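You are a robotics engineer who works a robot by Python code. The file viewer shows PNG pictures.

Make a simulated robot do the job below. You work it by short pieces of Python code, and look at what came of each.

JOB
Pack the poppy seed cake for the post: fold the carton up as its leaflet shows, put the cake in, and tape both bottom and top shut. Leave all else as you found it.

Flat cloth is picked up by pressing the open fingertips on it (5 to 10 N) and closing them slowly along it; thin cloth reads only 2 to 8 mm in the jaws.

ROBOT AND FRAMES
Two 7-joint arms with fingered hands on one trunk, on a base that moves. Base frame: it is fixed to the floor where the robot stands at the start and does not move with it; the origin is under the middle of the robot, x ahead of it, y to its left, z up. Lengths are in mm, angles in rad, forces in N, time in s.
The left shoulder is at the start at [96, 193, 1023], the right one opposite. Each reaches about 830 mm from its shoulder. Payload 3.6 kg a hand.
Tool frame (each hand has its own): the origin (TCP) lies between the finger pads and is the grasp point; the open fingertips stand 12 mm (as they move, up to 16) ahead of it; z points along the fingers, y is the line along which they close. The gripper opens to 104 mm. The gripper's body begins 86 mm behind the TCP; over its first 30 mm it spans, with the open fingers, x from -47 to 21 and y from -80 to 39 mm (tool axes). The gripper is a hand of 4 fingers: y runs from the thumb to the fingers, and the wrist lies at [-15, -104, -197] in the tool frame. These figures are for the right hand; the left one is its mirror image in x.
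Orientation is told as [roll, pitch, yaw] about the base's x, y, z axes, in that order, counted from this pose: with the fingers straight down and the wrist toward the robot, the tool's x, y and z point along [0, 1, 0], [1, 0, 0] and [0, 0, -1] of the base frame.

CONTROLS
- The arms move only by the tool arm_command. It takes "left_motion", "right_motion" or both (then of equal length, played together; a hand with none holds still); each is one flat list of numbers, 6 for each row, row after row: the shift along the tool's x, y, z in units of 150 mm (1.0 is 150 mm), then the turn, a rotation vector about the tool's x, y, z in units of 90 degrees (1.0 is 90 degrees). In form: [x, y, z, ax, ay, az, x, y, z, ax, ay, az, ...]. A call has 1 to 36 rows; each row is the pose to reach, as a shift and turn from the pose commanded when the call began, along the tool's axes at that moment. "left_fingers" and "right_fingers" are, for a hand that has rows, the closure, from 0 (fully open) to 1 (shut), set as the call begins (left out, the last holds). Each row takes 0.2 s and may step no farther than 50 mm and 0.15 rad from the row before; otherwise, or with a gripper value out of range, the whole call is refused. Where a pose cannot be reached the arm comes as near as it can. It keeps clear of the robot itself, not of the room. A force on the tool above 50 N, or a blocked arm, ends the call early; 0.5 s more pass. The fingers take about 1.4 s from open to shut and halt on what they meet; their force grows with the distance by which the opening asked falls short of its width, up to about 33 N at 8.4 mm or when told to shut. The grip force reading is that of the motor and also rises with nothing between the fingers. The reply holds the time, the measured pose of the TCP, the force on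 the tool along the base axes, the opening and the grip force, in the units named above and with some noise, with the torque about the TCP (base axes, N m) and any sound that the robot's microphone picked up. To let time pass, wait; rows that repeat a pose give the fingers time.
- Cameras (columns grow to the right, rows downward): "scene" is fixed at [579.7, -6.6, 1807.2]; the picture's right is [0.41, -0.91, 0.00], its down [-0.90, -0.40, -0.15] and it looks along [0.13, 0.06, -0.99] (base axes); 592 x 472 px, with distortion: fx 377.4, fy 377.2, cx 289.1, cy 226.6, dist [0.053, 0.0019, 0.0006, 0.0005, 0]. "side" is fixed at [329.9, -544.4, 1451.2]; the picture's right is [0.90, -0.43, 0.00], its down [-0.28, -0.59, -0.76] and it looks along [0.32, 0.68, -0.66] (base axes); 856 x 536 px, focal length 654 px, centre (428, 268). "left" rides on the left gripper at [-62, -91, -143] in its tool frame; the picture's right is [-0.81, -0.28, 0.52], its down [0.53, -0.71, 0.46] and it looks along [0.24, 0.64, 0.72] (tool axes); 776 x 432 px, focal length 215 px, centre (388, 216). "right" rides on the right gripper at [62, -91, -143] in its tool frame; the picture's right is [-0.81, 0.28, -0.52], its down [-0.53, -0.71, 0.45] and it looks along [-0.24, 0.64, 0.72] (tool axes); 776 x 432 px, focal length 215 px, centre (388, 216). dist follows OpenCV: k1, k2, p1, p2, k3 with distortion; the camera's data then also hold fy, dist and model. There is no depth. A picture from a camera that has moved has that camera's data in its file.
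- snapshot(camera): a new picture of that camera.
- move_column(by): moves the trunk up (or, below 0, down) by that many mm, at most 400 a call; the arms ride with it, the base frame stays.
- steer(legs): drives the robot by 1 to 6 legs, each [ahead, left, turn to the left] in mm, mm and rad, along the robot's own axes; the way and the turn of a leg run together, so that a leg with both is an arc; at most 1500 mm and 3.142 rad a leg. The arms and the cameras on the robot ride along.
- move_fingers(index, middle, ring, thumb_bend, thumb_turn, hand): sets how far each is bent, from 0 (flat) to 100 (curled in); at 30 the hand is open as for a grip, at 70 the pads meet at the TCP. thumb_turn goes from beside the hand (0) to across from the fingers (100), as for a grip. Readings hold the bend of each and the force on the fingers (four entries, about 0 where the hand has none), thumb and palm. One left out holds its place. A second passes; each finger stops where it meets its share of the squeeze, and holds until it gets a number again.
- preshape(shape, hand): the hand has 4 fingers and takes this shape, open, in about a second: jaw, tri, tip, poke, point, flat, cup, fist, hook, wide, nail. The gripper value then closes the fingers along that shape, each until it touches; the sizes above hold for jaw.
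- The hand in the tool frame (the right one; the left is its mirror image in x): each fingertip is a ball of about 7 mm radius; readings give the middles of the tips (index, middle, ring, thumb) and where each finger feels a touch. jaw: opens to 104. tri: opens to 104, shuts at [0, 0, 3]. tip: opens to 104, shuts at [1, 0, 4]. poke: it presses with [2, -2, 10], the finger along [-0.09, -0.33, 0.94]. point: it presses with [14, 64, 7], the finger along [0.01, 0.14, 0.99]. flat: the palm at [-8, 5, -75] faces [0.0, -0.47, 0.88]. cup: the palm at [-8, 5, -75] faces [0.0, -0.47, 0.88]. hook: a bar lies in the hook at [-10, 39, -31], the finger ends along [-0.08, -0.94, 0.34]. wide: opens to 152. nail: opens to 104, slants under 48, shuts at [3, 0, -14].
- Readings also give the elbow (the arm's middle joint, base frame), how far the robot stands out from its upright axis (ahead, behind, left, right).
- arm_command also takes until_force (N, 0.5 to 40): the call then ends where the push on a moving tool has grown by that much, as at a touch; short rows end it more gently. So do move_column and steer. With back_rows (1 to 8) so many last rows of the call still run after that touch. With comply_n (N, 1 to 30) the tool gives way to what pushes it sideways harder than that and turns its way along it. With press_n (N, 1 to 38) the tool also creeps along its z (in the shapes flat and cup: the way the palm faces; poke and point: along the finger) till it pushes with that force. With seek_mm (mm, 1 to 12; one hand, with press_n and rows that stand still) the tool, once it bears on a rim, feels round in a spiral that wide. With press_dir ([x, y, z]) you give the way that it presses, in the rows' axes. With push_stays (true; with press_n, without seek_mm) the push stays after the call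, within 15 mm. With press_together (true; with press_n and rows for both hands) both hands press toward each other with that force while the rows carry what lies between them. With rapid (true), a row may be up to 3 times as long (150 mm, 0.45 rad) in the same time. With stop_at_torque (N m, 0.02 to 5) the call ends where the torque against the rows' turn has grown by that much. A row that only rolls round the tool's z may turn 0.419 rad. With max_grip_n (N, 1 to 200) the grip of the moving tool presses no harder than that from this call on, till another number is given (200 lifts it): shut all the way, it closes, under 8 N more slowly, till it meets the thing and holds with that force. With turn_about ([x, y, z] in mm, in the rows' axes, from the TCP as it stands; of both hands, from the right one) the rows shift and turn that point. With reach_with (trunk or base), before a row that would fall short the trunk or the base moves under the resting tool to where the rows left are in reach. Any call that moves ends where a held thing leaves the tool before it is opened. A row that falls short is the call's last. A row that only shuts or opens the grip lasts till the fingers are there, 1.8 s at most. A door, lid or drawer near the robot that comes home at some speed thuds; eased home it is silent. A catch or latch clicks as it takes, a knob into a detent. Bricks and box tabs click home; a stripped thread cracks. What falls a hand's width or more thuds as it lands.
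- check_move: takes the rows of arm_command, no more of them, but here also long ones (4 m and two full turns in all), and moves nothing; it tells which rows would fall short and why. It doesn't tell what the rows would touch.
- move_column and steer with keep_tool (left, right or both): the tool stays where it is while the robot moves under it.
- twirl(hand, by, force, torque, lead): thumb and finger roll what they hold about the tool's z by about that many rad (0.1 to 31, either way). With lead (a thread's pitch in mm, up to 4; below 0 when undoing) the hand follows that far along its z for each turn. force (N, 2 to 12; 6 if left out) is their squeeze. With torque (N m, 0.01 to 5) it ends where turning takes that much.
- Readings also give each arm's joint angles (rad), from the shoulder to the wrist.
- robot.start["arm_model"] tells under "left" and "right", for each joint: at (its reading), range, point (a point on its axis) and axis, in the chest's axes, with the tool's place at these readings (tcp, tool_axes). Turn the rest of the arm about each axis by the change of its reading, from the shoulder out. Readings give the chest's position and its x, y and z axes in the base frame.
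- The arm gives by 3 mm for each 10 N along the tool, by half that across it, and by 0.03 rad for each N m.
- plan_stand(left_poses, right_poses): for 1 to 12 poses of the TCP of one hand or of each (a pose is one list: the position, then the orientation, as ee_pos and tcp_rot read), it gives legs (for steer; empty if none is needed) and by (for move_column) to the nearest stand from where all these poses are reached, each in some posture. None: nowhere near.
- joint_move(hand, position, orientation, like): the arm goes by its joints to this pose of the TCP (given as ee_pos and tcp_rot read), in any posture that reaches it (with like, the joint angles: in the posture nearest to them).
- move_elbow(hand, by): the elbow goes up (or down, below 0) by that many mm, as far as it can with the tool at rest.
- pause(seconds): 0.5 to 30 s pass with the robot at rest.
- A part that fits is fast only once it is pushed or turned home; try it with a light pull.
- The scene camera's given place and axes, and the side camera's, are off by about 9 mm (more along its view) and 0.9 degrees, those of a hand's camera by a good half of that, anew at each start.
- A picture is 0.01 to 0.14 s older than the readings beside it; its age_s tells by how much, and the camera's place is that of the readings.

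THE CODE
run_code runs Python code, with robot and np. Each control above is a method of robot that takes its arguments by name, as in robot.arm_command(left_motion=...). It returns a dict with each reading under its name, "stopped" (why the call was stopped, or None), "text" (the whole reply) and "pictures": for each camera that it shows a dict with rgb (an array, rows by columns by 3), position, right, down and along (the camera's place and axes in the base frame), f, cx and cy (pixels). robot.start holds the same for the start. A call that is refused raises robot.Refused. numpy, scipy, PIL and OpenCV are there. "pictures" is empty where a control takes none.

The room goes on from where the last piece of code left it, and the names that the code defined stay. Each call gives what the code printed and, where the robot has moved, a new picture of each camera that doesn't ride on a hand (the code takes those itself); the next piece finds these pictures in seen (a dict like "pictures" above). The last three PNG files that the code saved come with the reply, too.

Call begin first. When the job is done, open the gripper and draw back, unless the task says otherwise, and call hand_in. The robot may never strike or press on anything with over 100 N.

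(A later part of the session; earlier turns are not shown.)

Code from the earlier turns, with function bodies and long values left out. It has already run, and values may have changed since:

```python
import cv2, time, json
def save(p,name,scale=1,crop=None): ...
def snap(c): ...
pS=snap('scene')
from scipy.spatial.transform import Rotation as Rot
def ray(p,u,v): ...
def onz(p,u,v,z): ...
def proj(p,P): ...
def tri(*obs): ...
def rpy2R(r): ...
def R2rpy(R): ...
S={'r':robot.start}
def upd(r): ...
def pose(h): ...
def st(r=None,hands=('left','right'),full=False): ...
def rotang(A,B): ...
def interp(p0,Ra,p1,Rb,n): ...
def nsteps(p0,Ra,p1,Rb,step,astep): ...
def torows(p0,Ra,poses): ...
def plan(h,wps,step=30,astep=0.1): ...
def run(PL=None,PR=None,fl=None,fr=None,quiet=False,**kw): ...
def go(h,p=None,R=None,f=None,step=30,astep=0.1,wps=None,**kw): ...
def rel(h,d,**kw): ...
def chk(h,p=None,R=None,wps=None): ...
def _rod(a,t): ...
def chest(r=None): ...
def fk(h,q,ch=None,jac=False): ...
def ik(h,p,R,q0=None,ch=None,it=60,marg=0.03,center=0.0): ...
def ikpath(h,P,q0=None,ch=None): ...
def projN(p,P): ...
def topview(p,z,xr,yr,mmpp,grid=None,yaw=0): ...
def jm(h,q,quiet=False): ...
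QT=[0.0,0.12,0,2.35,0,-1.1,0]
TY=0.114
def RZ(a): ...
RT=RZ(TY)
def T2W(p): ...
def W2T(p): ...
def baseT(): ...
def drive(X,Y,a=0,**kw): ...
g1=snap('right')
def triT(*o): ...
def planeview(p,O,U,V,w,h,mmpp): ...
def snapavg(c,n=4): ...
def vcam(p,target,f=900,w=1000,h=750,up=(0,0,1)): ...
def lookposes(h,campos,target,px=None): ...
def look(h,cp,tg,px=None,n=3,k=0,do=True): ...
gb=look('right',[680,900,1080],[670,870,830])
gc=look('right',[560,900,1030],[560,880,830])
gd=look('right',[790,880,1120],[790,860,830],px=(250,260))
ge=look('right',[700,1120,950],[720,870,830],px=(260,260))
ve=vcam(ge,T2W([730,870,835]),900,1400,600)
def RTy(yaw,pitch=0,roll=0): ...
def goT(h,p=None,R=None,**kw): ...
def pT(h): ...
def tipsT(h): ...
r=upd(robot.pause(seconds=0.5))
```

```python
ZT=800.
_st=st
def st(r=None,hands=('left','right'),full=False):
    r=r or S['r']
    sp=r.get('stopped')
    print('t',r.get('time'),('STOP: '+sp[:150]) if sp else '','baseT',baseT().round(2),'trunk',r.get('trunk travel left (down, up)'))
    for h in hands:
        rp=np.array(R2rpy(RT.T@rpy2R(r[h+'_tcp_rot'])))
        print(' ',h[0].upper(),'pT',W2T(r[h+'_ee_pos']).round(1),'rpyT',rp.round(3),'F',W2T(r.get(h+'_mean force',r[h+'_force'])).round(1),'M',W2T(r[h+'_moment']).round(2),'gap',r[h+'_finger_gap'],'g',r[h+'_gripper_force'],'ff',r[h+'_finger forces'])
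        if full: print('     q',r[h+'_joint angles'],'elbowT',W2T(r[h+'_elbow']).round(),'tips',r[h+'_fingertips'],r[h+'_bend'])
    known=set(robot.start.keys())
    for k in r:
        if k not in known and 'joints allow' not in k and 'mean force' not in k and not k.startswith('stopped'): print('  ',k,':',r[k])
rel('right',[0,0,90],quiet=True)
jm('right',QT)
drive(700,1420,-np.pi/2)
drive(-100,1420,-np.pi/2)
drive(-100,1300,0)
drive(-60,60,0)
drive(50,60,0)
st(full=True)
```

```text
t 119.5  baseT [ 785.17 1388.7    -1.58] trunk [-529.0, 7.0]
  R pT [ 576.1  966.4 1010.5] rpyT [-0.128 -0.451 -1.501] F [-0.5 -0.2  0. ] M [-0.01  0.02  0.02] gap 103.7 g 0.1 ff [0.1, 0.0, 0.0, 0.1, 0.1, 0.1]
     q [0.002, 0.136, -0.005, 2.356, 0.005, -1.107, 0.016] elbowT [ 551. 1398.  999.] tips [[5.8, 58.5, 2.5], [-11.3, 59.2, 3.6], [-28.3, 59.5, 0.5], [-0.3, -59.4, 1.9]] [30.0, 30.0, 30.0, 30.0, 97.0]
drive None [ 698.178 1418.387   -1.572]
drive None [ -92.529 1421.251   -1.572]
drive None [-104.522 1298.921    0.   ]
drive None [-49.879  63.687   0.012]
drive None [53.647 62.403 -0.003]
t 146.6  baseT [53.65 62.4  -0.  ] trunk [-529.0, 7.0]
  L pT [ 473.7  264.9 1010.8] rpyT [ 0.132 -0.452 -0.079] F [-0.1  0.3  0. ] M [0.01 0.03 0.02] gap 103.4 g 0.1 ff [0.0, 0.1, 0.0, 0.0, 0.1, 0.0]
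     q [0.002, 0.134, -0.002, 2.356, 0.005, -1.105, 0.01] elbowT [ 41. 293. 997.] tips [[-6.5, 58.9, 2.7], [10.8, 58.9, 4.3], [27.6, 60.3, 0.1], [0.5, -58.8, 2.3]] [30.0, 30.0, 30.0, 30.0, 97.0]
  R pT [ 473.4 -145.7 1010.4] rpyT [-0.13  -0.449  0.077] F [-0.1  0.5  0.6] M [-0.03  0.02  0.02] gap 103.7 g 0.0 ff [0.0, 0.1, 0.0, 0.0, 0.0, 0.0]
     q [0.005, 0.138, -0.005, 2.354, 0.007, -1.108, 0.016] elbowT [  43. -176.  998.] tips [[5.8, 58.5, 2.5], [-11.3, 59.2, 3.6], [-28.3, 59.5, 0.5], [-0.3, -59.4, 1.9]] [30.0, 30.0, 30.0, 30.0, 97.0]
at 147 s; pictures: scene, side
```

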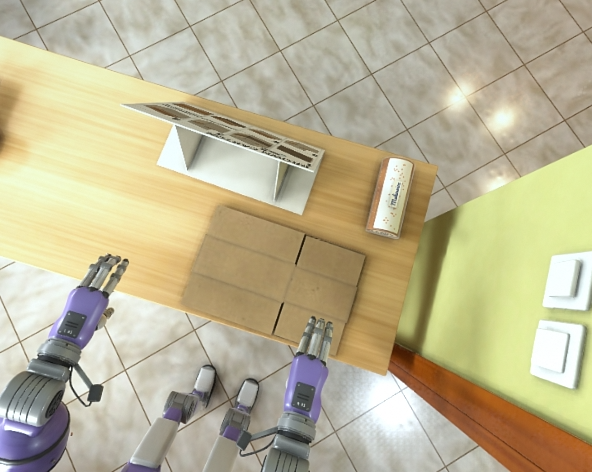

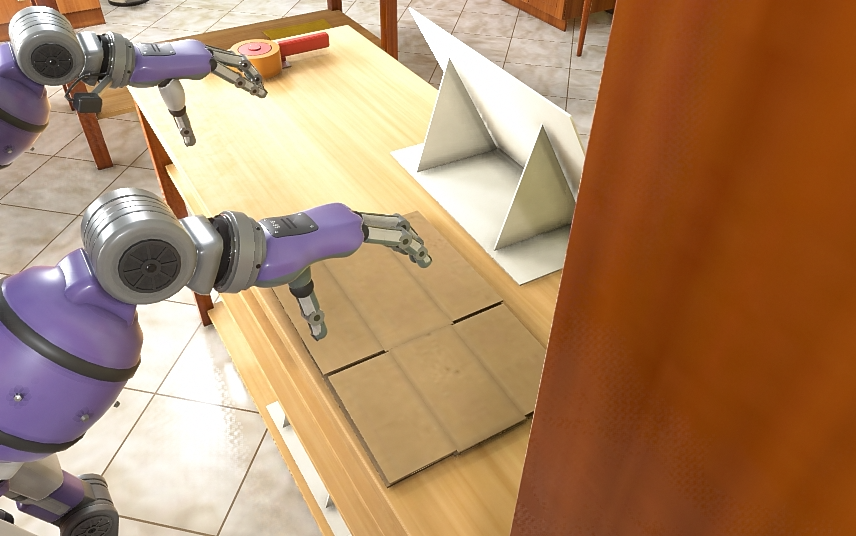

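```python
def handpts(h,p,R,tips=None):
    sx=1 if h=='right' else -1
    L=[(np.array(t,float),8) for t in (tips if tips is not None else S['r'][h+'_fingertips'])]
    for x in (10,-12,-35): L+= [(np.array([sx*x,50,-40.]),12),(np.array([sx*x,25,-80.]),16),(np.array([sx*x,-20,-115.]),22)]
    L+=[(np.array([0,-55,-45.]),14),(np.array([0,-52,-80.]),20),(np.array([-sx*15,-60,-140.]),40),(np.array([-sx*15,-104,-197.]),62),(np.array([sx*62,-91,-143.]),24)]
    return [(R@a+p,r_) for a,r_ in L]
def clear_table(h,p,R,zt=812):
    m=1e9
    for a,r_ in handpts(h,p,R):
        t=W2T(a); dx=432-t[0]; dz=t[2]-zt
        d=np.hypot(max(dx,0),max(dz,0)) if (dx>0 or dz>0) else max(dx,dz)
        m=min(m,d-r_,t[1]+360-r_)
    return m
def look(h,cp,tg,px=None,n=3,k=0,do=True,minc=15):
    o=[x for x in lookposes(h,T2W(cp),T2W(tg),px) if clear_table(h,x[1],x[2])>minc]
    if not o: print('no look pose'); return
    _,p,R,q,pts=o[k]
    tips=np.array(S['r'][h+'_fingertips'])@R.T+p
    print('rot',round(_,2),'clear',round(clear_table(h,p,R)),'tips T',np.array([W2T(t) for t in tips]).round().tolist())
    P=plan(h,[(p,R)]); mc=min(clear_table(h,*x) for x in P)
    if not do or mc<minc-5: print('path clearance',mc); return
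    go(h,p,R,quiet=True); robot.pause(seconds=0.5)
    return snapavg(h,n)
c1=look('right',[330,-80,880],[440,-70,805],px=(260,250))
if c1: save(vcam(c1,T2W([440,-50,805]),700,1500,600),'a.png')
```

```text
rot 0.74 clear 18 tips T [[544.0, -54.0, 884.0], [551.0, -66.0, 895.0], [555.0, -77.0, 908.0], [474.0, -137.0, 838.0]]
at 149 s; pictures: scene, side, a.png
```

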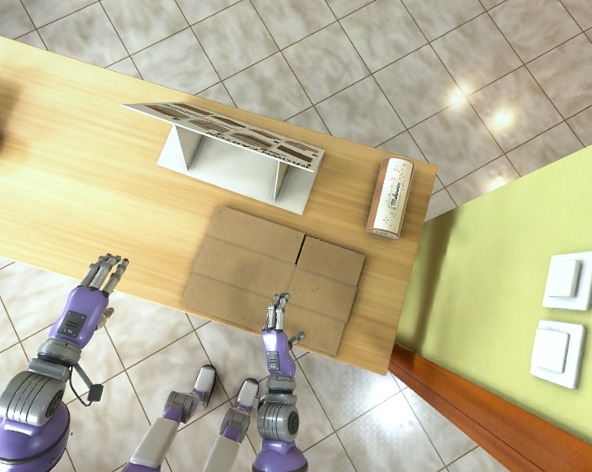

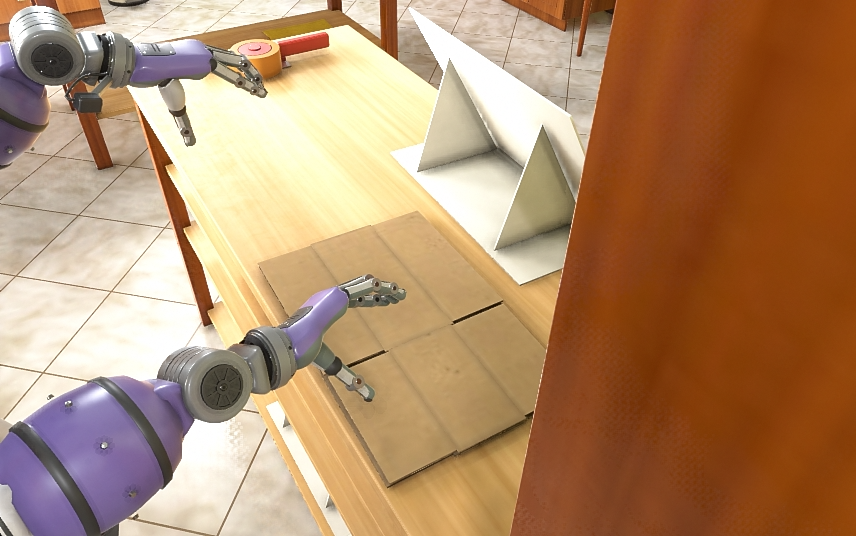

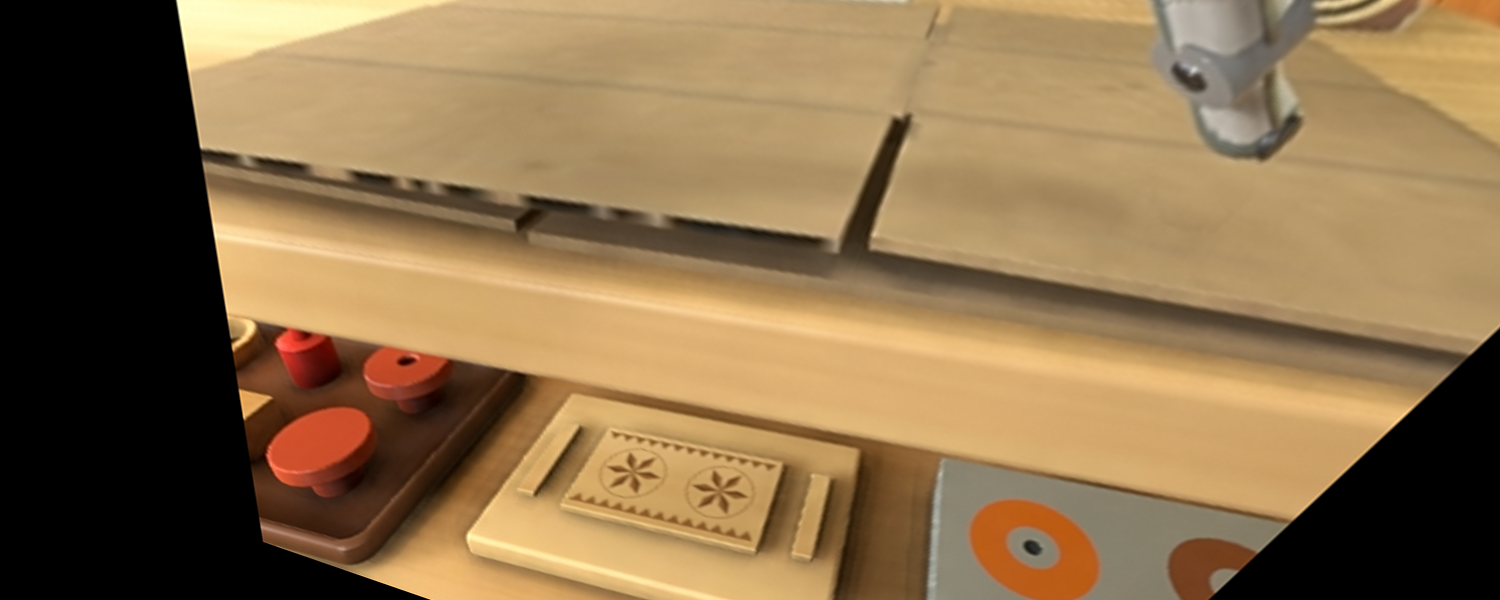

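```python
def snapT(h,n=3):
    p=snapavg(h,n); p['cam']=h
    if h in('left','right'): p['tool']=pose(h)
    return p
CAL=[]
rel('right',[0,0,120],quiet=True)
for cp,tg,px,k in (([480,-60,1130],[600,-20,800],(250,230),0),([420,-200,1080],[600,-120,800],(300,160),0),([520,80,1150],[620,-60,800],(200,260),8),([400,100,1060],[600,0,800],(260,200),14)):
    p=look('right',cp,tg,px=px,k=k,minc=60,do=False)
for cp,tg,px,k in (([480,150,1130],[600,0,800],(526,230),0),([400,260,1080],[600,50,800],(476,160),0),([500,60,1150],[620,-60,800],(576,260),8)):
    p=look('left',cp,tg,px=px,k=k,minc=60,do=False)
save(topview(pS,809,(400,1020),(-400,400),0.6,50,TY),'a.png')
```

```text
rot 0.6 clear 192 tips T [[658.0, -30.0, 1012.0], [671.0, -40.0, 1018.0], [682.0, -50.0, 1027.0], [581.0, -119.0, 1019.0]]
path clearance 146.8045668614476
rot 0.62 clear 66 tips T [[601.0, -198.0, 962.0], [613.0, -208.0, 969.0], [623.0, -217.0, 980.0], [518.0, -280.0, 980.0]]
path clearance 65.71217952398032
rot 0.9 clear 198 tips T [[689.0, 109.0, 1018.0], [703.0, 106.0, 1027.0], [716.0, 106.0, 1039.0], [643.0, 13.0, 1071.0]]
path clearance 149.38381203412462
rot 1.28 clear 127 tips T [[509.0, -63.0, 970.0], [501.0, -78.0, 973.0], [492.0, -91.0, 980.0], [406.0, -11.0, 944.0]]
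path clearance 125.27373602365265
rot 0.52 clear 163 tips T [[645.0, 144.0, 991.0], [651.0, 160.0, 988.0], [657.0, 176.0, 991.0], [535.0, 185.0, 983.0]]
path clearance 162.50415289787247
rot 0.62 clear 115 tips T [[563.0, 231.0, 941.0], [571.0, 246.0, 939.0], [580.0, 261.0, 943.0], [463.0, 293.0, 935.0]]
path clearance 115.02141014568042
rot 0.72 clear 167 tips T [[616.0, 149.0, 991.0], [609.0, 164.0, 987.0], [603.0, 180.0, 988.0], [507.0, 106.0, 995.0]]
path clearance 164.11153462935778
at 150 s; pictures: scene, side, a.png
```

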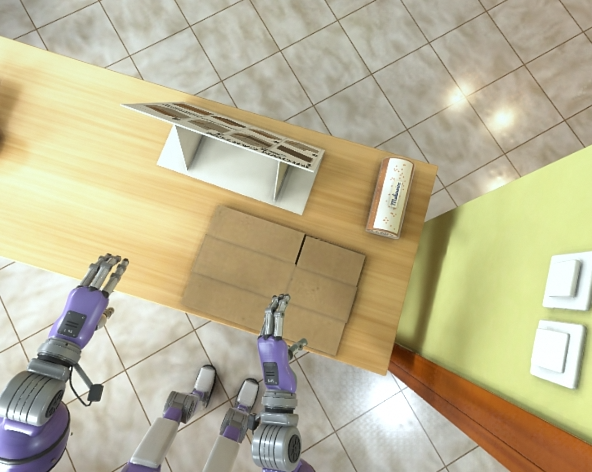

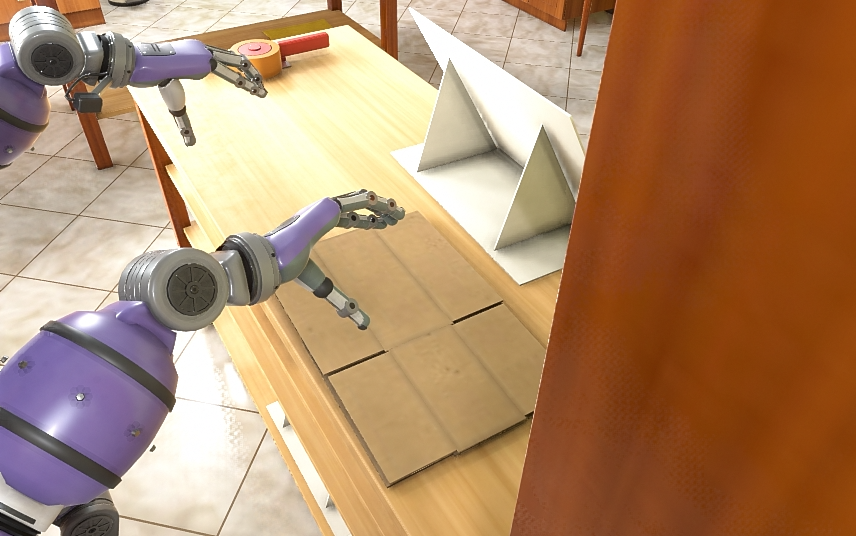

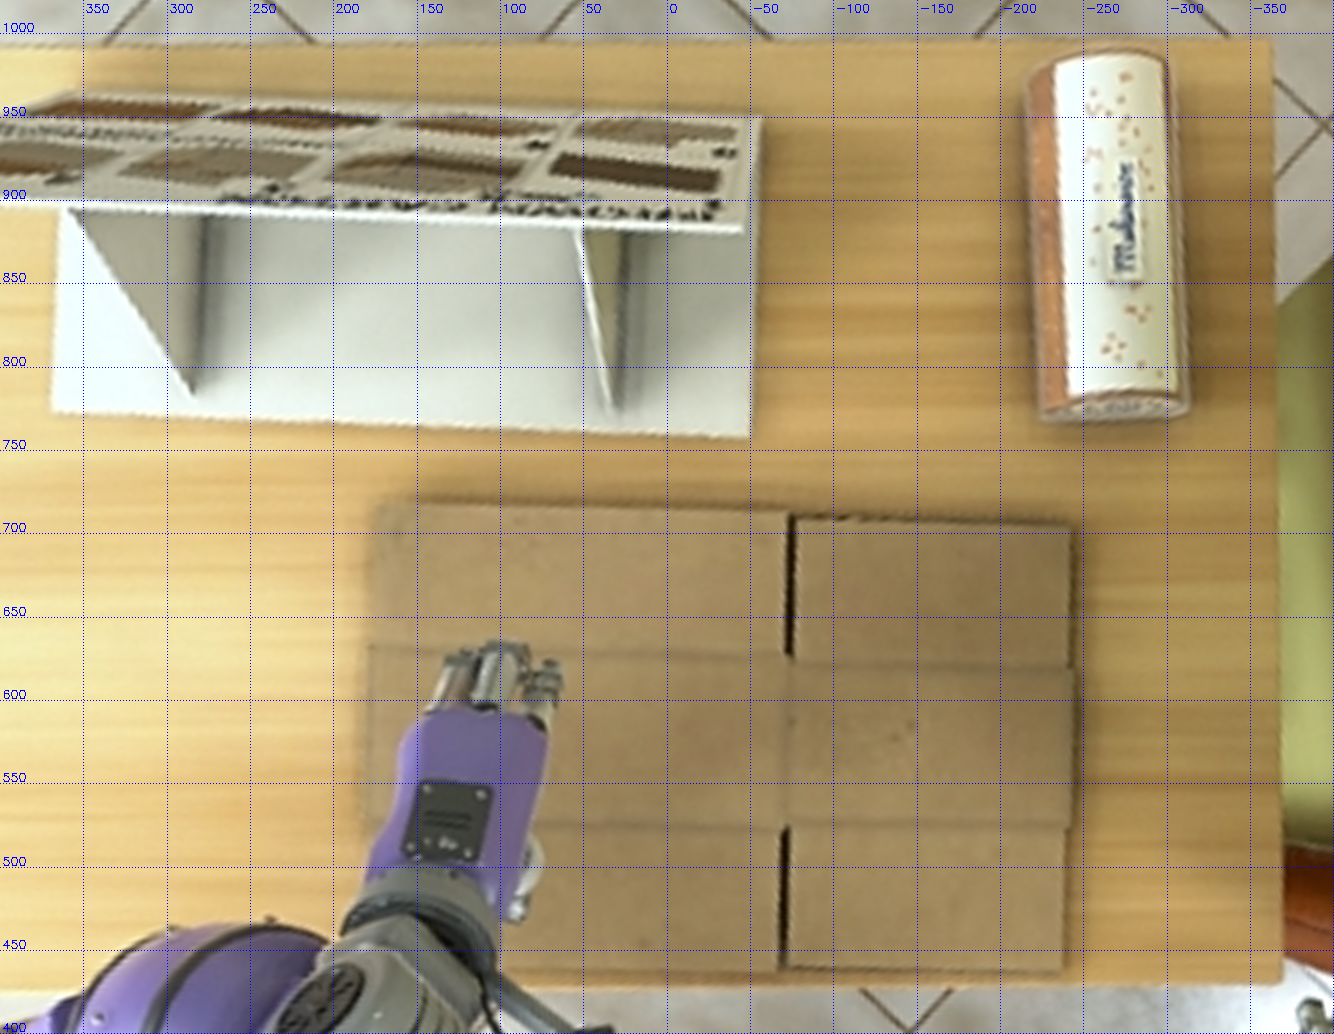

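```python
def calshot(h):
    robot.pause(seconds=0.5); upd(robot.pause(seconds=0.5)); p=snapT(h); CAL.append(p); return p
for cp,tg,px,k in (([480,-60,1130],[600,-20,800],(250,230),0),([400,-120,1050],[600,-120,800],(300,200),0),([520,20,1150],[620,-100,800],(260,260),8),([380,0,1060],[600,-50,800],(260,200),10)):
    p=look('right',cp,tg,px=px,k=k,minc=60,n=1)
    if p: calshot('right')
jm('right',QT,True)
for cp,tg,px,k in (([480,150,1130],[600,0,800],(526,230),0),([400,260,1080],[600,50,800],(476,160),0),([500,100,1150],[620,-20,800],(500,260),10)):
    p=look('left',cp,tg,px=px,k=k,minc=60,n=1)
    if p: calshot('left')
jm('left',QT,True)
drive(-100,300,0)
CAL.append(snapT('scene',5)); CAL.append(snapT('side',5))
PT={'tFR':[430,-368,800],'tBR':[998,-364,800],'tFL':[437,985,800],'tBL':[1005,985,800],
'lbR':[757,-49,803],'lbL':[773,370,803],'ltR':[801,-53,1060],'ltL':[817,363,1060],
'cNR':[438,-237,807],'cFR':[705,-242,807],'cNL':[443,183,807],'cFL':[718,176,807],
'sN0':[439,-70,809],'sN1':[524,-71,809],'sF1':[626,-74,809],'sF0':[712,-75,809]}
def tiles(pics,names,sz=110,half=0.045,PTs=None):
    rows=[]; meta={}
    for i,p in pics:
        row=[]
        for j,nm in enumerate(names):
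            P=T2W((PTs or PT)[nm]); d=P-p['position']
            uv=proj(p,P); H_,W_=p['rgb'].shape[:2]
            if d@p['along']<=0 or not(3<uv[0]<W_-3 and 3<uv[1]<H_-3): row.append(np.zeros((sz,sz,3),np.uint8)); continue
            v=vcam(p,P,sz/2/half,sz,sz,up=T2W([1,0,0.0]) if abs(d[2])/np.linalg.norm(d)>0.6 else (0,0,1))
            im=v['rgb'].copy(); meta[(i,j)]=v
            c=sz//2; im[c,:6]=im[c,-6:]=im[:6,c]=im[-6:,c]=(255,0,0); im[c-1:c+1,c-1:c+1]=(255,0,0); im[0]=0; im[:,0]=0
            cv2.putText(im,f'{i}{nm}',(2,11),0,0.38,(0,0,255),1); row.append(im)
        rows.append(np.hstack(row))
    return np.vstack(rows),meta
names=['tFR','tBR','lbR','lbL','ltR','ltL','cNR','cFR','cNL','sN0','sN1','sF1','sF0']
im,meta=tiles(list(enumerate(CAL)),names,120); save(im,'a.png'); print(len(CAL))
```

```text
rot 0.6 clear 192 tips T [[658.0, -30.0, 1012.0], [671.0, -40.0, 1018.0], [682.0, -50.0, 1027.0], [581.0, -119.0, 1019.0]]
rot 0.25 clear 135 tips T [[593.0, -133.0, 955.0], [604.0, -144.0, 964.0], [612.0, -152.0, 976.0], [504.0, -209.0, 966.0]]
rot 0.69 clear 219 tips T [[668.0, -92.0, 1039.0], [669.0, -108.0, 1046.0], [669.0, -122.0, 1056.0], [550.0, -99.0, 1046.0]]
rot 0.79 clear 109 tips T [[489.0, -145.0, 942.0], [479.0, -159.0, 941.0], [469.0, -173.0, 943.0], [392.0, -81.0, 921.0]]
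rot 0.52 clear 163 tips T [[645.0, 144.0, 991.0], [651.0, 160.0, 988.0], [657.0, 176.0, 991.0], [535.0, 185.0, 983.0]]
rot 0.11 clear 107 tips T [[555.0, 237.0, 930.0], [561.0, 253.0, 927.0], [569.0, 268.0, 929.0], [448.0, 288.0, 928.0]]
rot 0.81 clear 206 tips T [[647.0, -11.0, 1037.0], [663.0, -4.0, 1039.0], [677.0, 2.0, 1047.0], [604.0, 98.0, 1026.0]]
drive None [-101.176  297.842   -0.005]
9
at 181 s; pictures: scene, side, a.png
```

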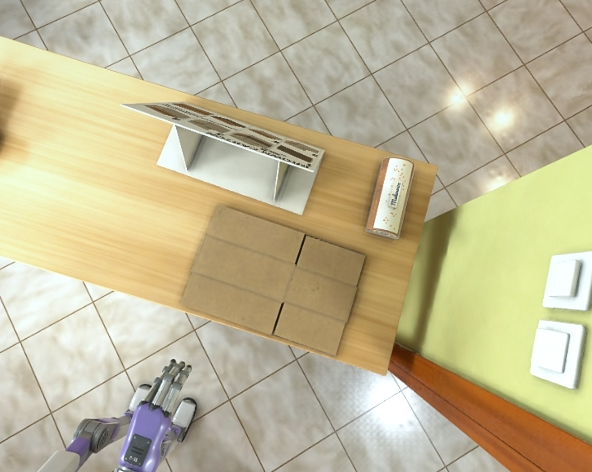

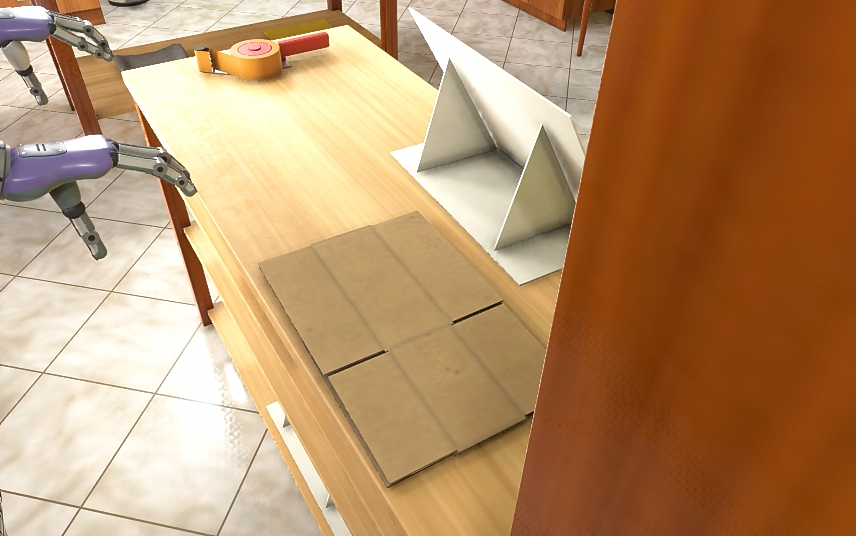

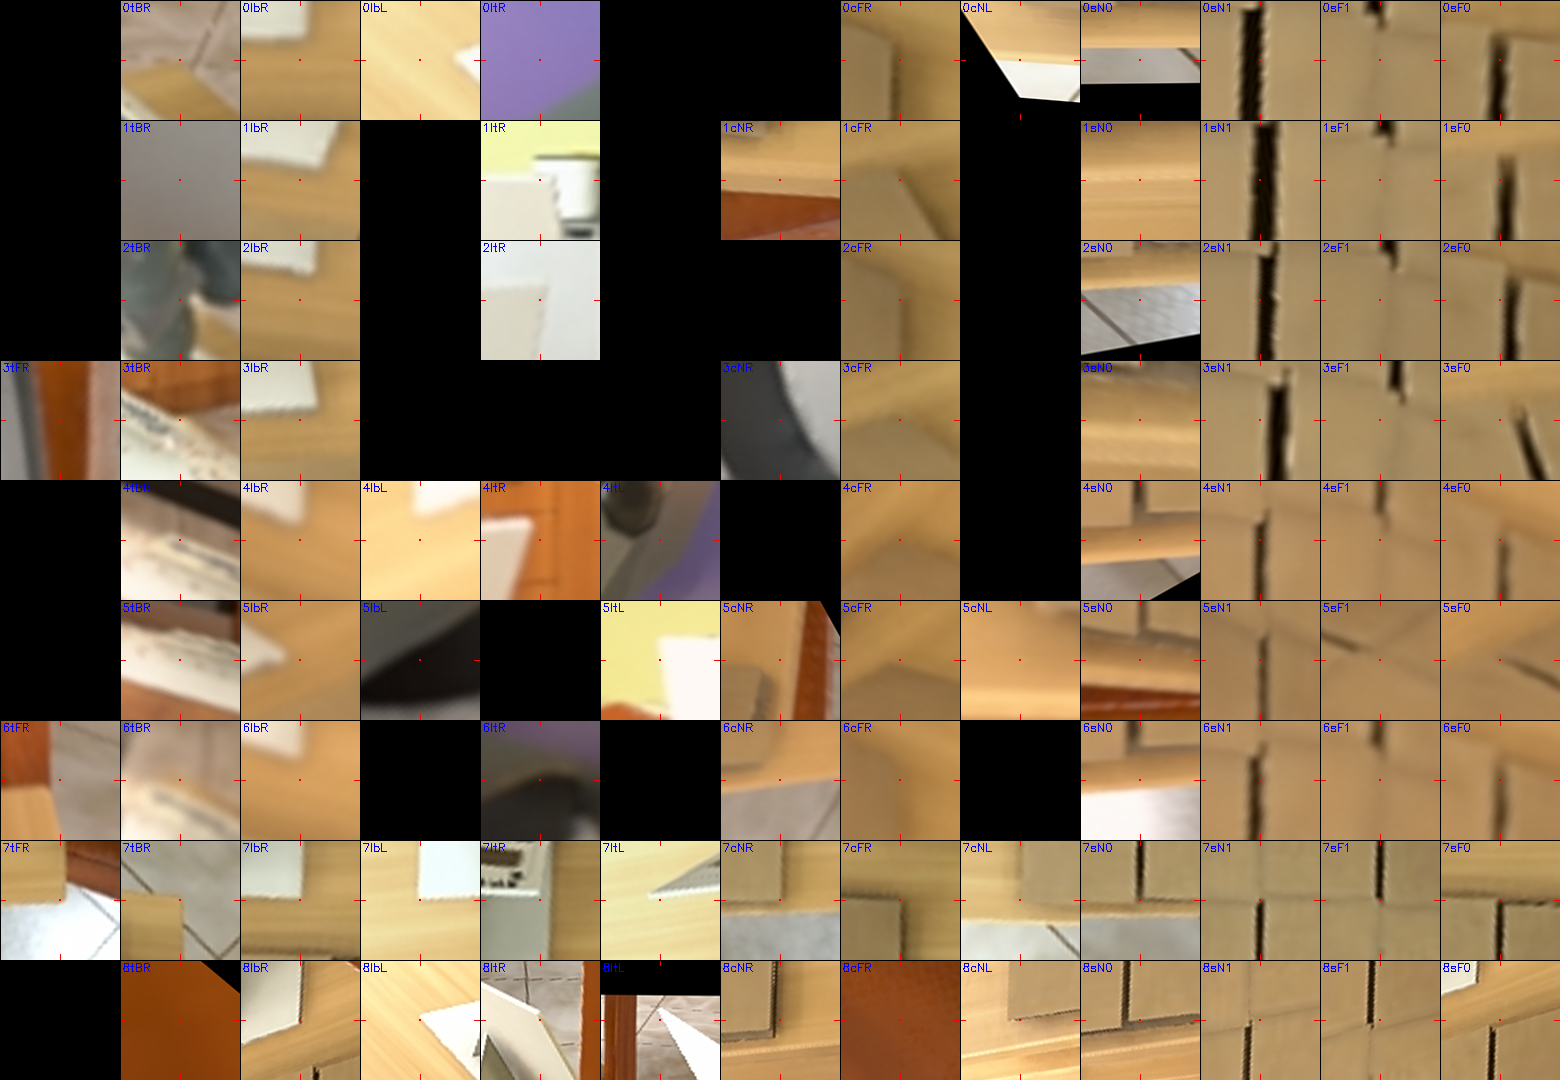

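```python
from scipy.optimize import least_squares
clk={0:dict(tBR=(187,66),lbR=(306,38),lbL=(455,58),cFR=(890,36),sN1=(1252,8),sF1=(1380,27),sF0=(1498,35)),
1:dict(lbR=(323,168),ltR=(553,176),cFR=(898,172),sF1=(1388,145),sF0=(1507,157)),
2:dict(lbR=(315,273),ltR=(548,284),sN1=(1269,254),sF1=(1393,268),sF0=(1512,277),cFR=(898,280)),
3:dict(lbR=(317,407),sN1=(1279,380),sF1=(1399,400),sF0=(1519,410)),
4:dict(lbR=(303,523),lbL=(416,514),ltR=(532,519),sN0=(1137,520),sN1=(1261,515),sF1=(1382,520),sF0=(1503,535)),
5:dict(lbR=(286,656),ltL=(660,638),sN0=(1142,630),sN1=(1264,635),sF1=(1368,651)),
6:dict(tFR=(50,786),lbR=(303,757),sN0=(1131,755),sN1=(1255,753),sF1=(1378,750),sF0=(1500,762)),
7:dict(tFR=(64,902),tBR=(183,896),lbR=(301,898),lbL=(419,898),ltR=(538,895),ltL=(648,895),cNR=(781,901),cFR=(901,900),cNL=(1020,900),sN0=(1140,900),sN1=(1260,901),sF1=(1380,899),sF0=(1500,901)),
8:dict(lbR=(300,1022),lbL=(420,1016),ltR=(540,1014),ltL=(657,1008),cNR=(772,1032),cNL=(1009,1018),sN0=(1127,1022),sN1=(1248,1025),sF1=(1370,1024),sF0=(1493,1027))}
OBS=[]
for i,d in clk.items():
    for nm,(x,y) in d.items():
        j=names.index(nm); v=meta[(i,j)]; o,dr=ray(v,x-120*j,y-120*i); OBS.append((i,nm,proj(CAL[i],o+500*dr)))
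OBS+=[(8,'tFL',np.array([121,71.])),(8,'tBL',np.array([348.5,25.5]))]
for p,nm,uv in ((gc,'tFL',(540/2,742/2)),):
    p['cam']='right'; CAL.append(p); OBS.append((len(CAL)-1,nm,np.array(uv)))
g1['cam']='right'; CAL.append(g1); OBS+=[(len(CAL)-1,'tBL',np.array([410,173])/1.5),(len(CAL)-1,'lbL',None)][:1]
cams=['right','left','scene','side']; pn=sorted(set(o[1] for o in OBS))
def corr(p,x):
    Rc=np.array([p['right'],p['down'],p['along']]).T; Rc=Rot.from_matrix(Rc).as_matrix()
    Rn=Rc@Rot.from_rotvec(x[3:]).as_matrix(); q=dict(p)
    q['position']=np.array(p['position'])+Rc@x[:3]; q['right'],q['down'],q['along']=Rn.T; return q
zpri={'tFR':(799,1),'tBR':(799,1),'tFL':(799,1),'tBL':(799,1),'lbR':(802,1.5),'lbL':(802,1.5),'sN0':(809,2),'sN1':(809,2),'sF1':(809,2),'sF0':(809,2),'cNR':(807,2),'cFR':(807,2),'cNL':(807,2)}
def res(x):
    C={c:x[6*k:6*k+6] for k,c in enumerate(cams)}; P={n:x[24+3*k:27+3*k] for k,n in enumerate(pn)}
    cc=[corr(p,C[p['cam']]) for p in CAL]; r=[]
    for i,nm,uv in OBS: r+=list((proj(cc[i],T2W(P[nm]))-uv)/(1.0 if i<7 or i>8 else 0.6))
    for c in cams:
        s_=0.6 if c in('left','right') else 1
        r+=list(C[c][:3]/(6*s_))+list(C[c][3:]/(0.011*s_))
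    for n,(z,s_) in zpri.items():
        if n in P: r.append((P[n][2]-z)/s_)
    return np.array(r)
x0=np.r_[np.zeros(24),np.concatenate([PT[n] for n in pn])].astype(float)
sol=least_squares(res,x0,loss='soft_l1',x_scale='jac')
CC={c:sol.x[6*k:6*k+6] for k,c in enumerate(cams)}
for c in cams: print(c,CC[c][:3].round(1),np.degrees(CC[c][3:]).round(2))
for k,n in enumerate(pn): PT[n]=sol.x[24+3*k:27+3*k]; print(n,PT[n].round(1))
rr=res(sol.x)[:2*len(OBS)].reshape(-1,2); print('rms',np.sqrt((rr**2).mean()),[(OBS[k][0],OBS[k][1],rr[k].round(1)) for k in range(len(OBS)) if np.abs(rr[k]).max()>1.5])
im,meta=tiles([(i,corr(p,CC[p['cam']])) for i,p in enumerate(CAL[:9])],names,120); save(im,'a.png')
```

```text
right [-0.4  0.4 -7. ] [-0.04  0.09 -0.1 ]
left [2.1 1.2 2.6] [ 0.42 -0.07 -0.12]
scene [-0.4  1.5  4.4] [0.44 0.28 0.56]
side [-1.6  2.   3.4] [ 0.04  0.81 -0.66]
cFR [ 710.8 -243.8  806. ]
cNL [455.2 181.9 807.6]
cNR [ 441.7 -237.1  804.9]
lbL [786.6 367.2 801.8]
lbR [767.1 -53.  801.3]
ltL [ 827.4  364.7 1065.4]
ltR [ 807.9  -55.4 1064.3]
sF0 [717.  -76.9 810.7]
sF1 [632.8 -75.2 811.1]
sN0 [447.6 -68.8 810. ]
sN1 [531.8 -70.8 810.9]
tBL [1013.2  986.1  798.6]
tBR [1005.5 -372.6  798.8]
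tFL [437.8 987.  799.2]
tFR [ 433.8 -369.   798.9]
rms 0.5888296457993738 [(0, 'tBR', array([ 1.8, -1.3])), (5, 'sN0', array([1.5, 1.1])), (8, 'ltL', array([2.1, 0.3]))]
at 181 s; pictures: a.png
```

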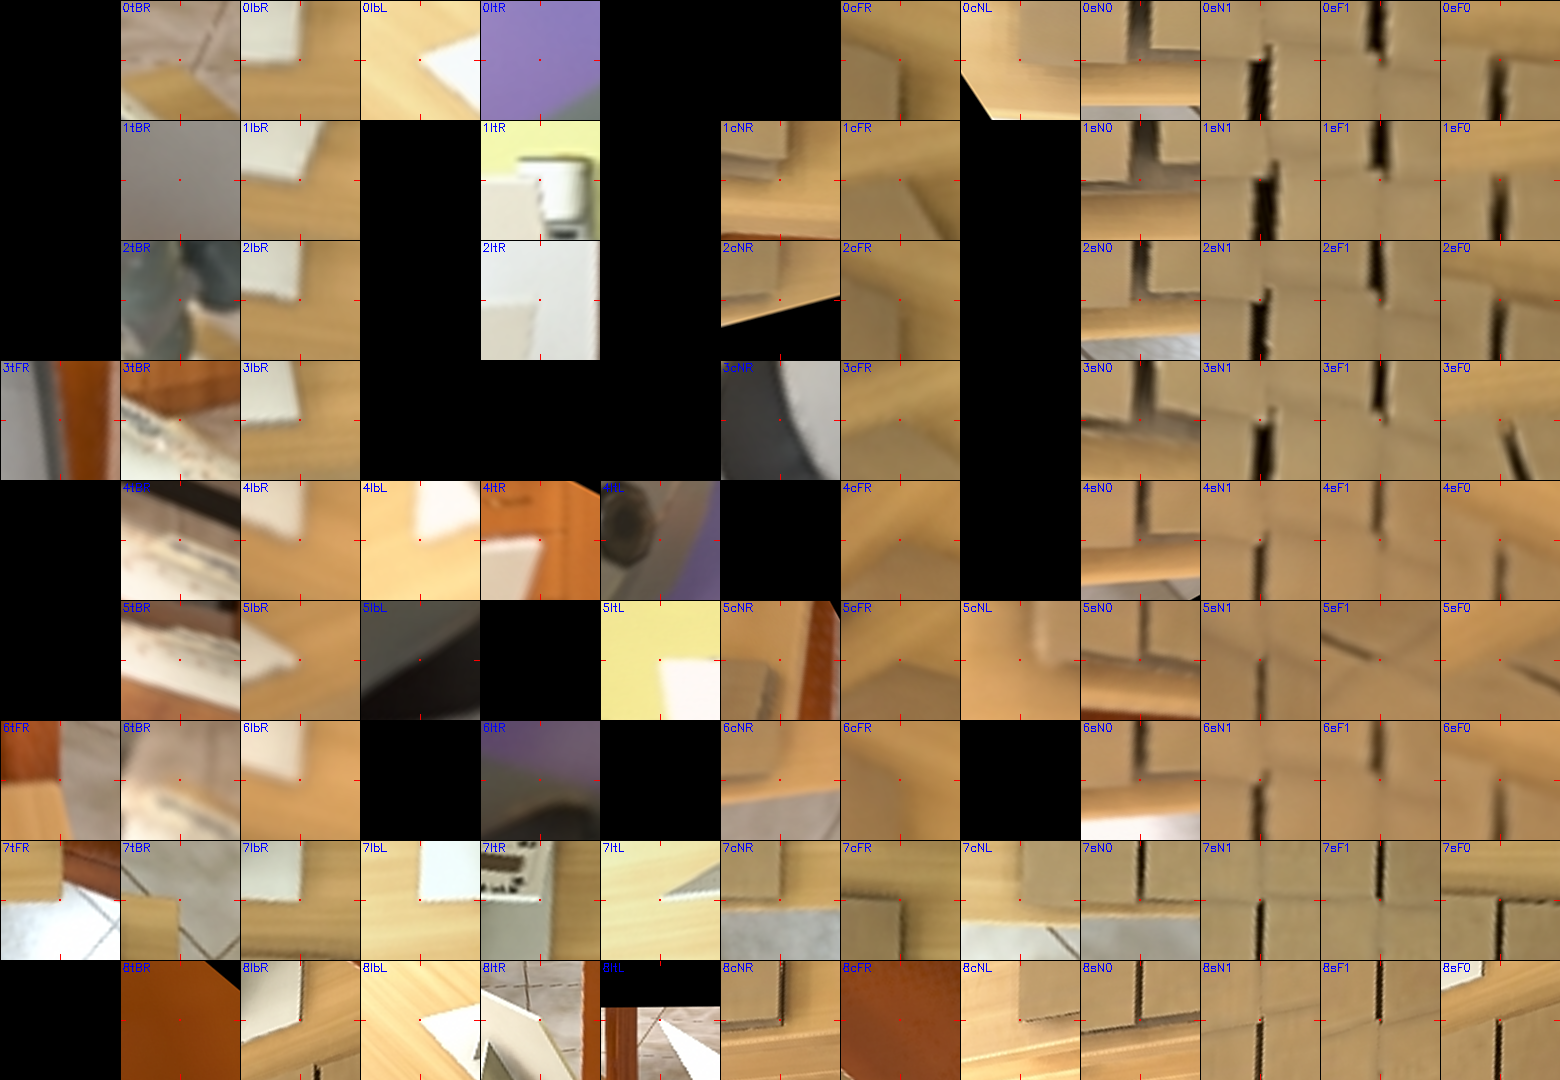

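```python
_snap0=snap
def snap(c):
    r=robot.snapshot(camera=c); p=corr(r['pictures'][c],CC[c]); p['cam']=c; return p
def Rax(y=None,z=None,x=None):
    if z is not None:
        z=np.array(z,float); z/=np.linalg.norm(z)
        if y is not None: y=np.array(y,float); y=y-z*(y@z); y/=np.linalg.norm(y); x=np.cross(y,z)
        else: x=np.array(x,float); x=x-z*(x@z); x/=np.linalg.norm(x); y=np.cross(z,x)
    return RT@np.array([x,y,z]).T
def at(pt_T,R,off): return (T2W(pt_T)-R@np.array(off,float),R)
def scoop(h,deg):
    s=1 if h=='left' else -1; a=np.radians(deg)
    return Rax(y=[0,s*np.cos(a),-np.sin(a)],z=[0,-s*np.sin(a),-np.cos(a)])
def chestat(X,Y,a=0,dz=0):
    # chest for base at table coords, upright trunk minus dz
    zs=[1311.7,1239.1,1166.1,1101.8,1033.8]; xs=[-12.1,34.7,54.2,65.9,78.2]; an=[0.148,0.383,0.506,0.581,0.641]; d=[0,70,140,210,280]
    z=np.interp(dz,d,zs); x=np.interp(dz,d,xs); p=np.interp(dz,d,an); Rb=RZ(a+TY)
    return T2W([X,Y,0])+Rb@np.array([x,0,z]), Rb@Rot.from_euler('y',p).as_matrix()
def showik(h,P,ch=None,q0=None,center=0.3):
    q=q0
    for p,R in P:
        q,e,a,pts=ik(h,p,R,q,ch,center=center); print(h[0],'err',round(e,1),round(a,3),'q',q.round(2),'elb',W2T(pts[3]).round(),'wr',W2T(pts[5]).round())
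    return q
MID={'right':np.array([-11.3,59.2,3.6]),'left':np.array([10.8,58.9,4.3])}
print(W2T(onz(corr(pS,CC['scene']),220,378,30)))
ch=chestat(160,80)
showik('right',[at([577,-260,808],scoop('right',30),MID['right']),at([577,0,808],scoop('right',30),MID['right'])],ch)
ch=chestat(160,170)
showik('right',[at([577,0,808],scoop('right',d),MID['right']) for d in (30,50,70,90)],ch)
showik('left',[at([577,262+180*np.cos(np.radians(a)),808+172*np.sin(np.radians(a))],scoop('left',d),MID['left']) for a,d in ((0,40),(30,45),(60,60),(90,80))],ch)
```

```text
[104.397  99.359  30.   ]
r err 0.0 0.0 q [ 0.51 -0.01  0.36  1.46 -0.25 -1.75  1.18] elb [ 304. -120. 1027.] wr [ 573. -219. 1064.]
r err 0.0 0.0 q [ 0.57 -0.02 -0.5   1.39  0.08 -1.83  2.05] elb [ 319.  -94. 1035.] wr [ 573.   41. 1064.]
r err 0.0 0.0 q [ 0.47  0.01 -0.21  1.51 -0.05 -1.84  1.76] elb [ 293.  -19. 1022.] wr [ 573.   41. 1064.]
r err 0.0 0.0 q [ 0.57  0.51 -0.56  1.52  0.84 -1.55  2.03] elb [ 306. -160. 1064.] wr [ 573.  -49. 1063.]
r err 0.0 0.0 q [ 0.61  0.69 -0.67  1.36  1.39 -1.26  1.78] elb [ 301. -207. 1093.] wr [ 573. -133. 1031.]
r err 0.0 0.0 q [ 0.6   0.61 -0.54  0.98  1.73 -1.36  1.33] elb [ 306. -189. 1082.] wr [ 573. -201.  972.]
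l err 0.0 0.0 q [ 0.47  0.08  0.18  1.5   0.07 -1.84  1.39] elb [ 292.  392. 1023.] wr [ 573.  446. 1067.]
l err 0.0 0.0 q [ 0.89  0.9  -0.92  1.69  1.21 -1.49  2.19] elb [ 324.  592. 1164.] wr [ 573.  445. 1152.]
l err 0.0 0.0 q [ 1.11  0.99 -1.1   1.76  1.56 -1.32  2.23] elb [ 334.  608. 1208.] wr [ 573.  445. 1199.]
l err 0.0 0.0 q [ 1.    0.92 -1.02  1.74  1.78 -1.13  2.13] elb [ 335.  596. 1183.] wr [ 573.  432. 1176.]
at 181 s; pictures: none, as the robot has not moved
```

```python
drive(160,100,0)
def jto(h,p,R,like=None,center=0.3,quiet=False):
    q,e,a,pts=ik(h,p,R,like,center=center)
    if e>2: print('ik err',e,a)
    r=upd(robot.joint_move(hand=h,position=[float(x) for x in p],orientation=[float(x) for x in R2rpy(R)],like=[float(x) for x in q]))
    if not quiet: st(r,[h],True)
    return r
Rr=scoop('right',35)
go('right',*at([570,-200,950],Rr,MID['right']))
go('right',*at([577,-265,835],Rr,MID['right']))
st(hands=['right'],full=True)
print(tipsT('right'))
```

```text
drive None [161.572  98.661   0.003]
t 190.3  baseT [161.66  98.55   0.  ] trunk [-529.0, 7.0]
  R pT [ 581.4 -153.   987.1] rpyT [ 0.001  0.615 -1.566] F [ 0.5  0.8 -0.5] M [ 0.    0.   -0.03] gap 103.7 g 0.0 ff [0.0, 0.1, 0.0, 0.1, 0.0, 0.0]
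t 191.8  baseT [161.66  98.55   0.  ] trunk [-529.0, 7.0]
  R pT [ 587.5 -221.5  870.5] rpyT [ 0.     0.61  -1.572] F [-0.2 -0.7  0.3] M [-0.01  0.01 -0.01] gap 103.7 g 0.0 ff [0.0, 0.0, 0.0, 0.0, 0.1, 0.1]
t 191.8  baseT [161.66  98.55   0.  ] trunk [-529.0, 7.0]
  R pT [ 587.5 -221.5  870.5] rpyT [ 0.     0.61  -1.572] F [-0.2 -0.7  0.3] M [-0.01  0.01 -0.01] gap 103.7 g 0.0 ff [0.0, 0.0, 0.0, 0.0, 0.1, 0.1]
     q [0.859, 0.972, -1.002, 1.47, 1.105, -1.363, 1.993] elbowT [ 306. -337. 1168.] tips [[5.8, 58.5, 2.5], [-11.3, 59.2, 3.6], [-28.3, 59.5, 0.5], [-0.3, -59.4, 1.9]] [30.0, 30.0, 30.0, 30.0, 97.0]
[[ 593.265 -267.994  834.938]
 [ 576.165 -267.917  833.636]
 [ 559.162 -269.918  836.005]
 [ 587.281 -171.694  902.971]]
at 192 s; pictures: scene, side
```

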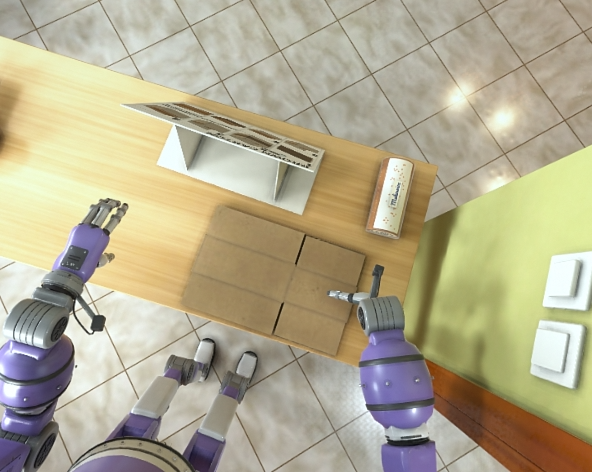

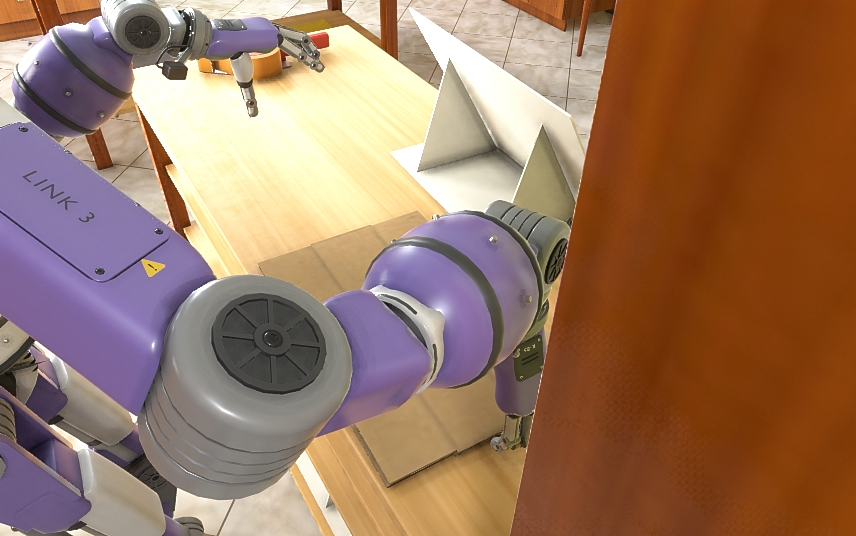

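```python
r=upd(robot.move_elbow(hand='right',by=-110)); st(r,['right'],True)
r=rel('right',[0,0,-35],step=5,until_force=2.5); print(tipsT('right'))
rel('right',[0,0,1.0],quiet=True); print(tipsT('right'))
def relT(h,d,**kw): return rel(h,T2W(d),**kw)
relT('right',[2,90,0],step=8); print(tipsT('right'))
```

```text
t 193.5  baseT [161.66  98.55   0.  ] trunk [-529.0, 7.0]
  R pT [ 587.8 -221.2  870.2] rpyT [-0.002  0.609 -1.576] F [ 1.2 -0.  -0.7] M [ 0.02  0.03 -0.02] gap 103.7 g 0.1 ff [0.1, 0.0, 0.1, 0.0, 0.0, 0.1]
     q [0.49, 0.532, -0.117, 1.466, 0.513, -1.765, 1.618] elbowT [ 284. -245. 1062.] tips [[5.8, 58.5, 2.5], [-11.3, 59.2, 3.6], [-28.3, 59.5, 0.5], [-0.3, -59.4, 1.9]] [30.0, 30.0, 30.0, 30.0, 97.0]
t 195.4 STOP: stopped in row 7 (right hand): the force on the tool changed by as much as was asked; the commanded pose now lies on the row's line, as far along as t baseT [161.76  98.54   0.  ] trunk [-529.0, 7.0]
  R pT [ 588.5 -220.9  844.5] rpyT [-0.001  0.608 -1.576] F [0.6 0.6 0.2] M [0.   0.03 0.01] gap 103.7 g 0.1 ff [0.0, 0.2, 0.0, 0.0, 0.0, 0.1]
[[ 594.049 -267.491  809.026]
 [ 576.949 -267.358  807.738]
 [ 559.942 -269.297  810.125]
 [ 588.452 -171.036  876.872]]
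[[ 595.185 -268.125  809.426]
 [ 578.084 -267.992  808.138]
 [ 561.077 -269.93   810.525]
 [ 589.587 -171.669  877.272]]
t 198.7  baseT [161.66  98.55   0.  ] trunk [-529.0, 7.0]
  R pT [ 589.8 -129.7  846.5] rpyT [-0.001  0.608 -1.575] F [-0.   0.5 -0.9] M [-0.03  0.03  0.01] gap 104.0 g 0.1 ff [0.0, 0.4, 0.0, 0.0, 0.0, 0.0]
   right_touch : [None, [-10.1, 55.0, 9.2], None, None]
[[ 595.469 -177.153  810.095]
 [ 579.973 -176.008  809.769]
 [ 561.267 -178.179  812.125]
 [ 589.679  -79.889  878.872]]
at 199 s; pictures: scene, side
```

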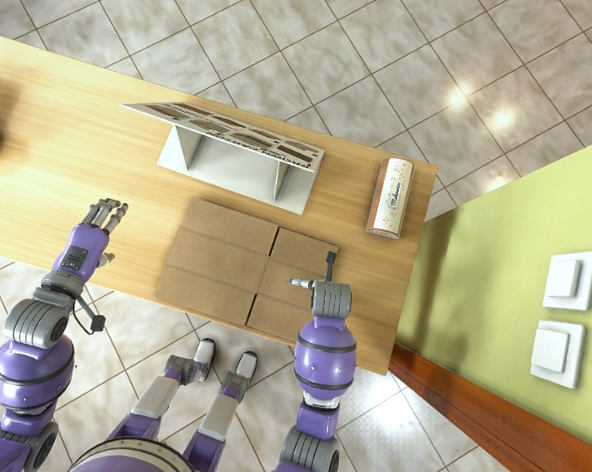

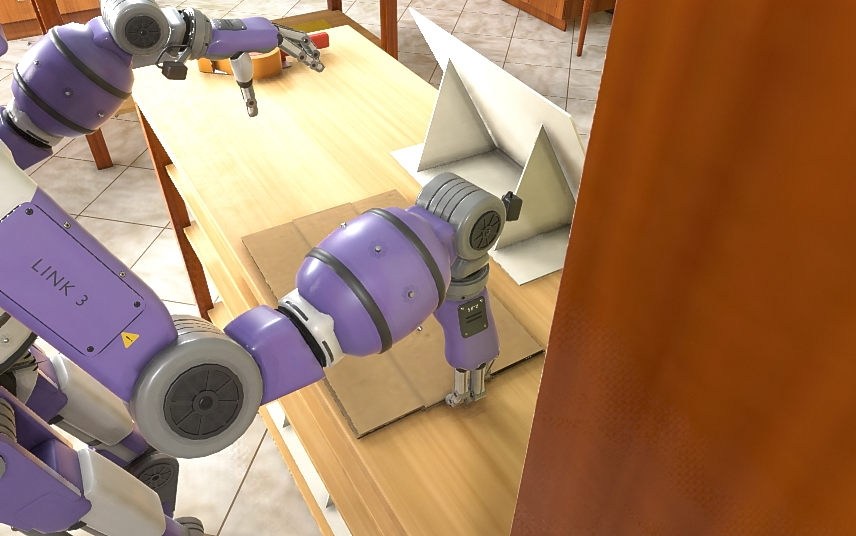

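```python
relT('right',[0,90,-0.7],step=8); print(tipsT('right'))
p=snap('scene'); i1=topview(p,809,(400,800),(-200,600),1,50,TY)
relT('right',[0,80,0],step=8); print(tipsT('right'))
p=snap('scene'); i2=topview(p,809,(400,800),(-200,600),1,50,TY)
save(np.vstack([i1,i2]),'a.png')
```

```text
t 201.6  baseT [161.66  98.55   0.  ] trunk [-529.0, 7.0]
  R pT [589.9 -40.1 845.9] rpyT [ 0.001  0.61  -1.573] F [-0.5 -0.5  0.2] M [-0.03  0.04 -0.01] gap 103.9 g 0.0 ff [0.2, 0.4, 0.1, 0.0, 0.0, 0.1]
   right_touch : [None, [-12.0, 56.0, 9.1], None, None]
[[595.67  -87.405 809.41 ]
 [578.674 -86.179 808.756]
 [561.466 -88.464 811.381]
 [589.683   9.716 878.371]]
t 204.0  baseT [161.66  98.55   0.  ] trunk [-529.0, 7.0]
  R pT [590.4  41.5 844.9] rpyT [ 0.     0.604 -1.573] F [ 0.4 -0.1  0.5] M [-0.04  0.03 -0.02] gap 104.0 g 0.1 ff [0.4, 0.6, 0.0, 0.1, 0.0, 0.1]
   right_touch : [None, [-10.6, 54.9, 8.8], None, None]
[[596.15   -6.045 808.689]
 [579.152  -4.832 808.043]
 [561.947  -7.111 810.696]
 [590.165  91.485 877.072]]
at 204 s; pictures: scene, side, a.png
```

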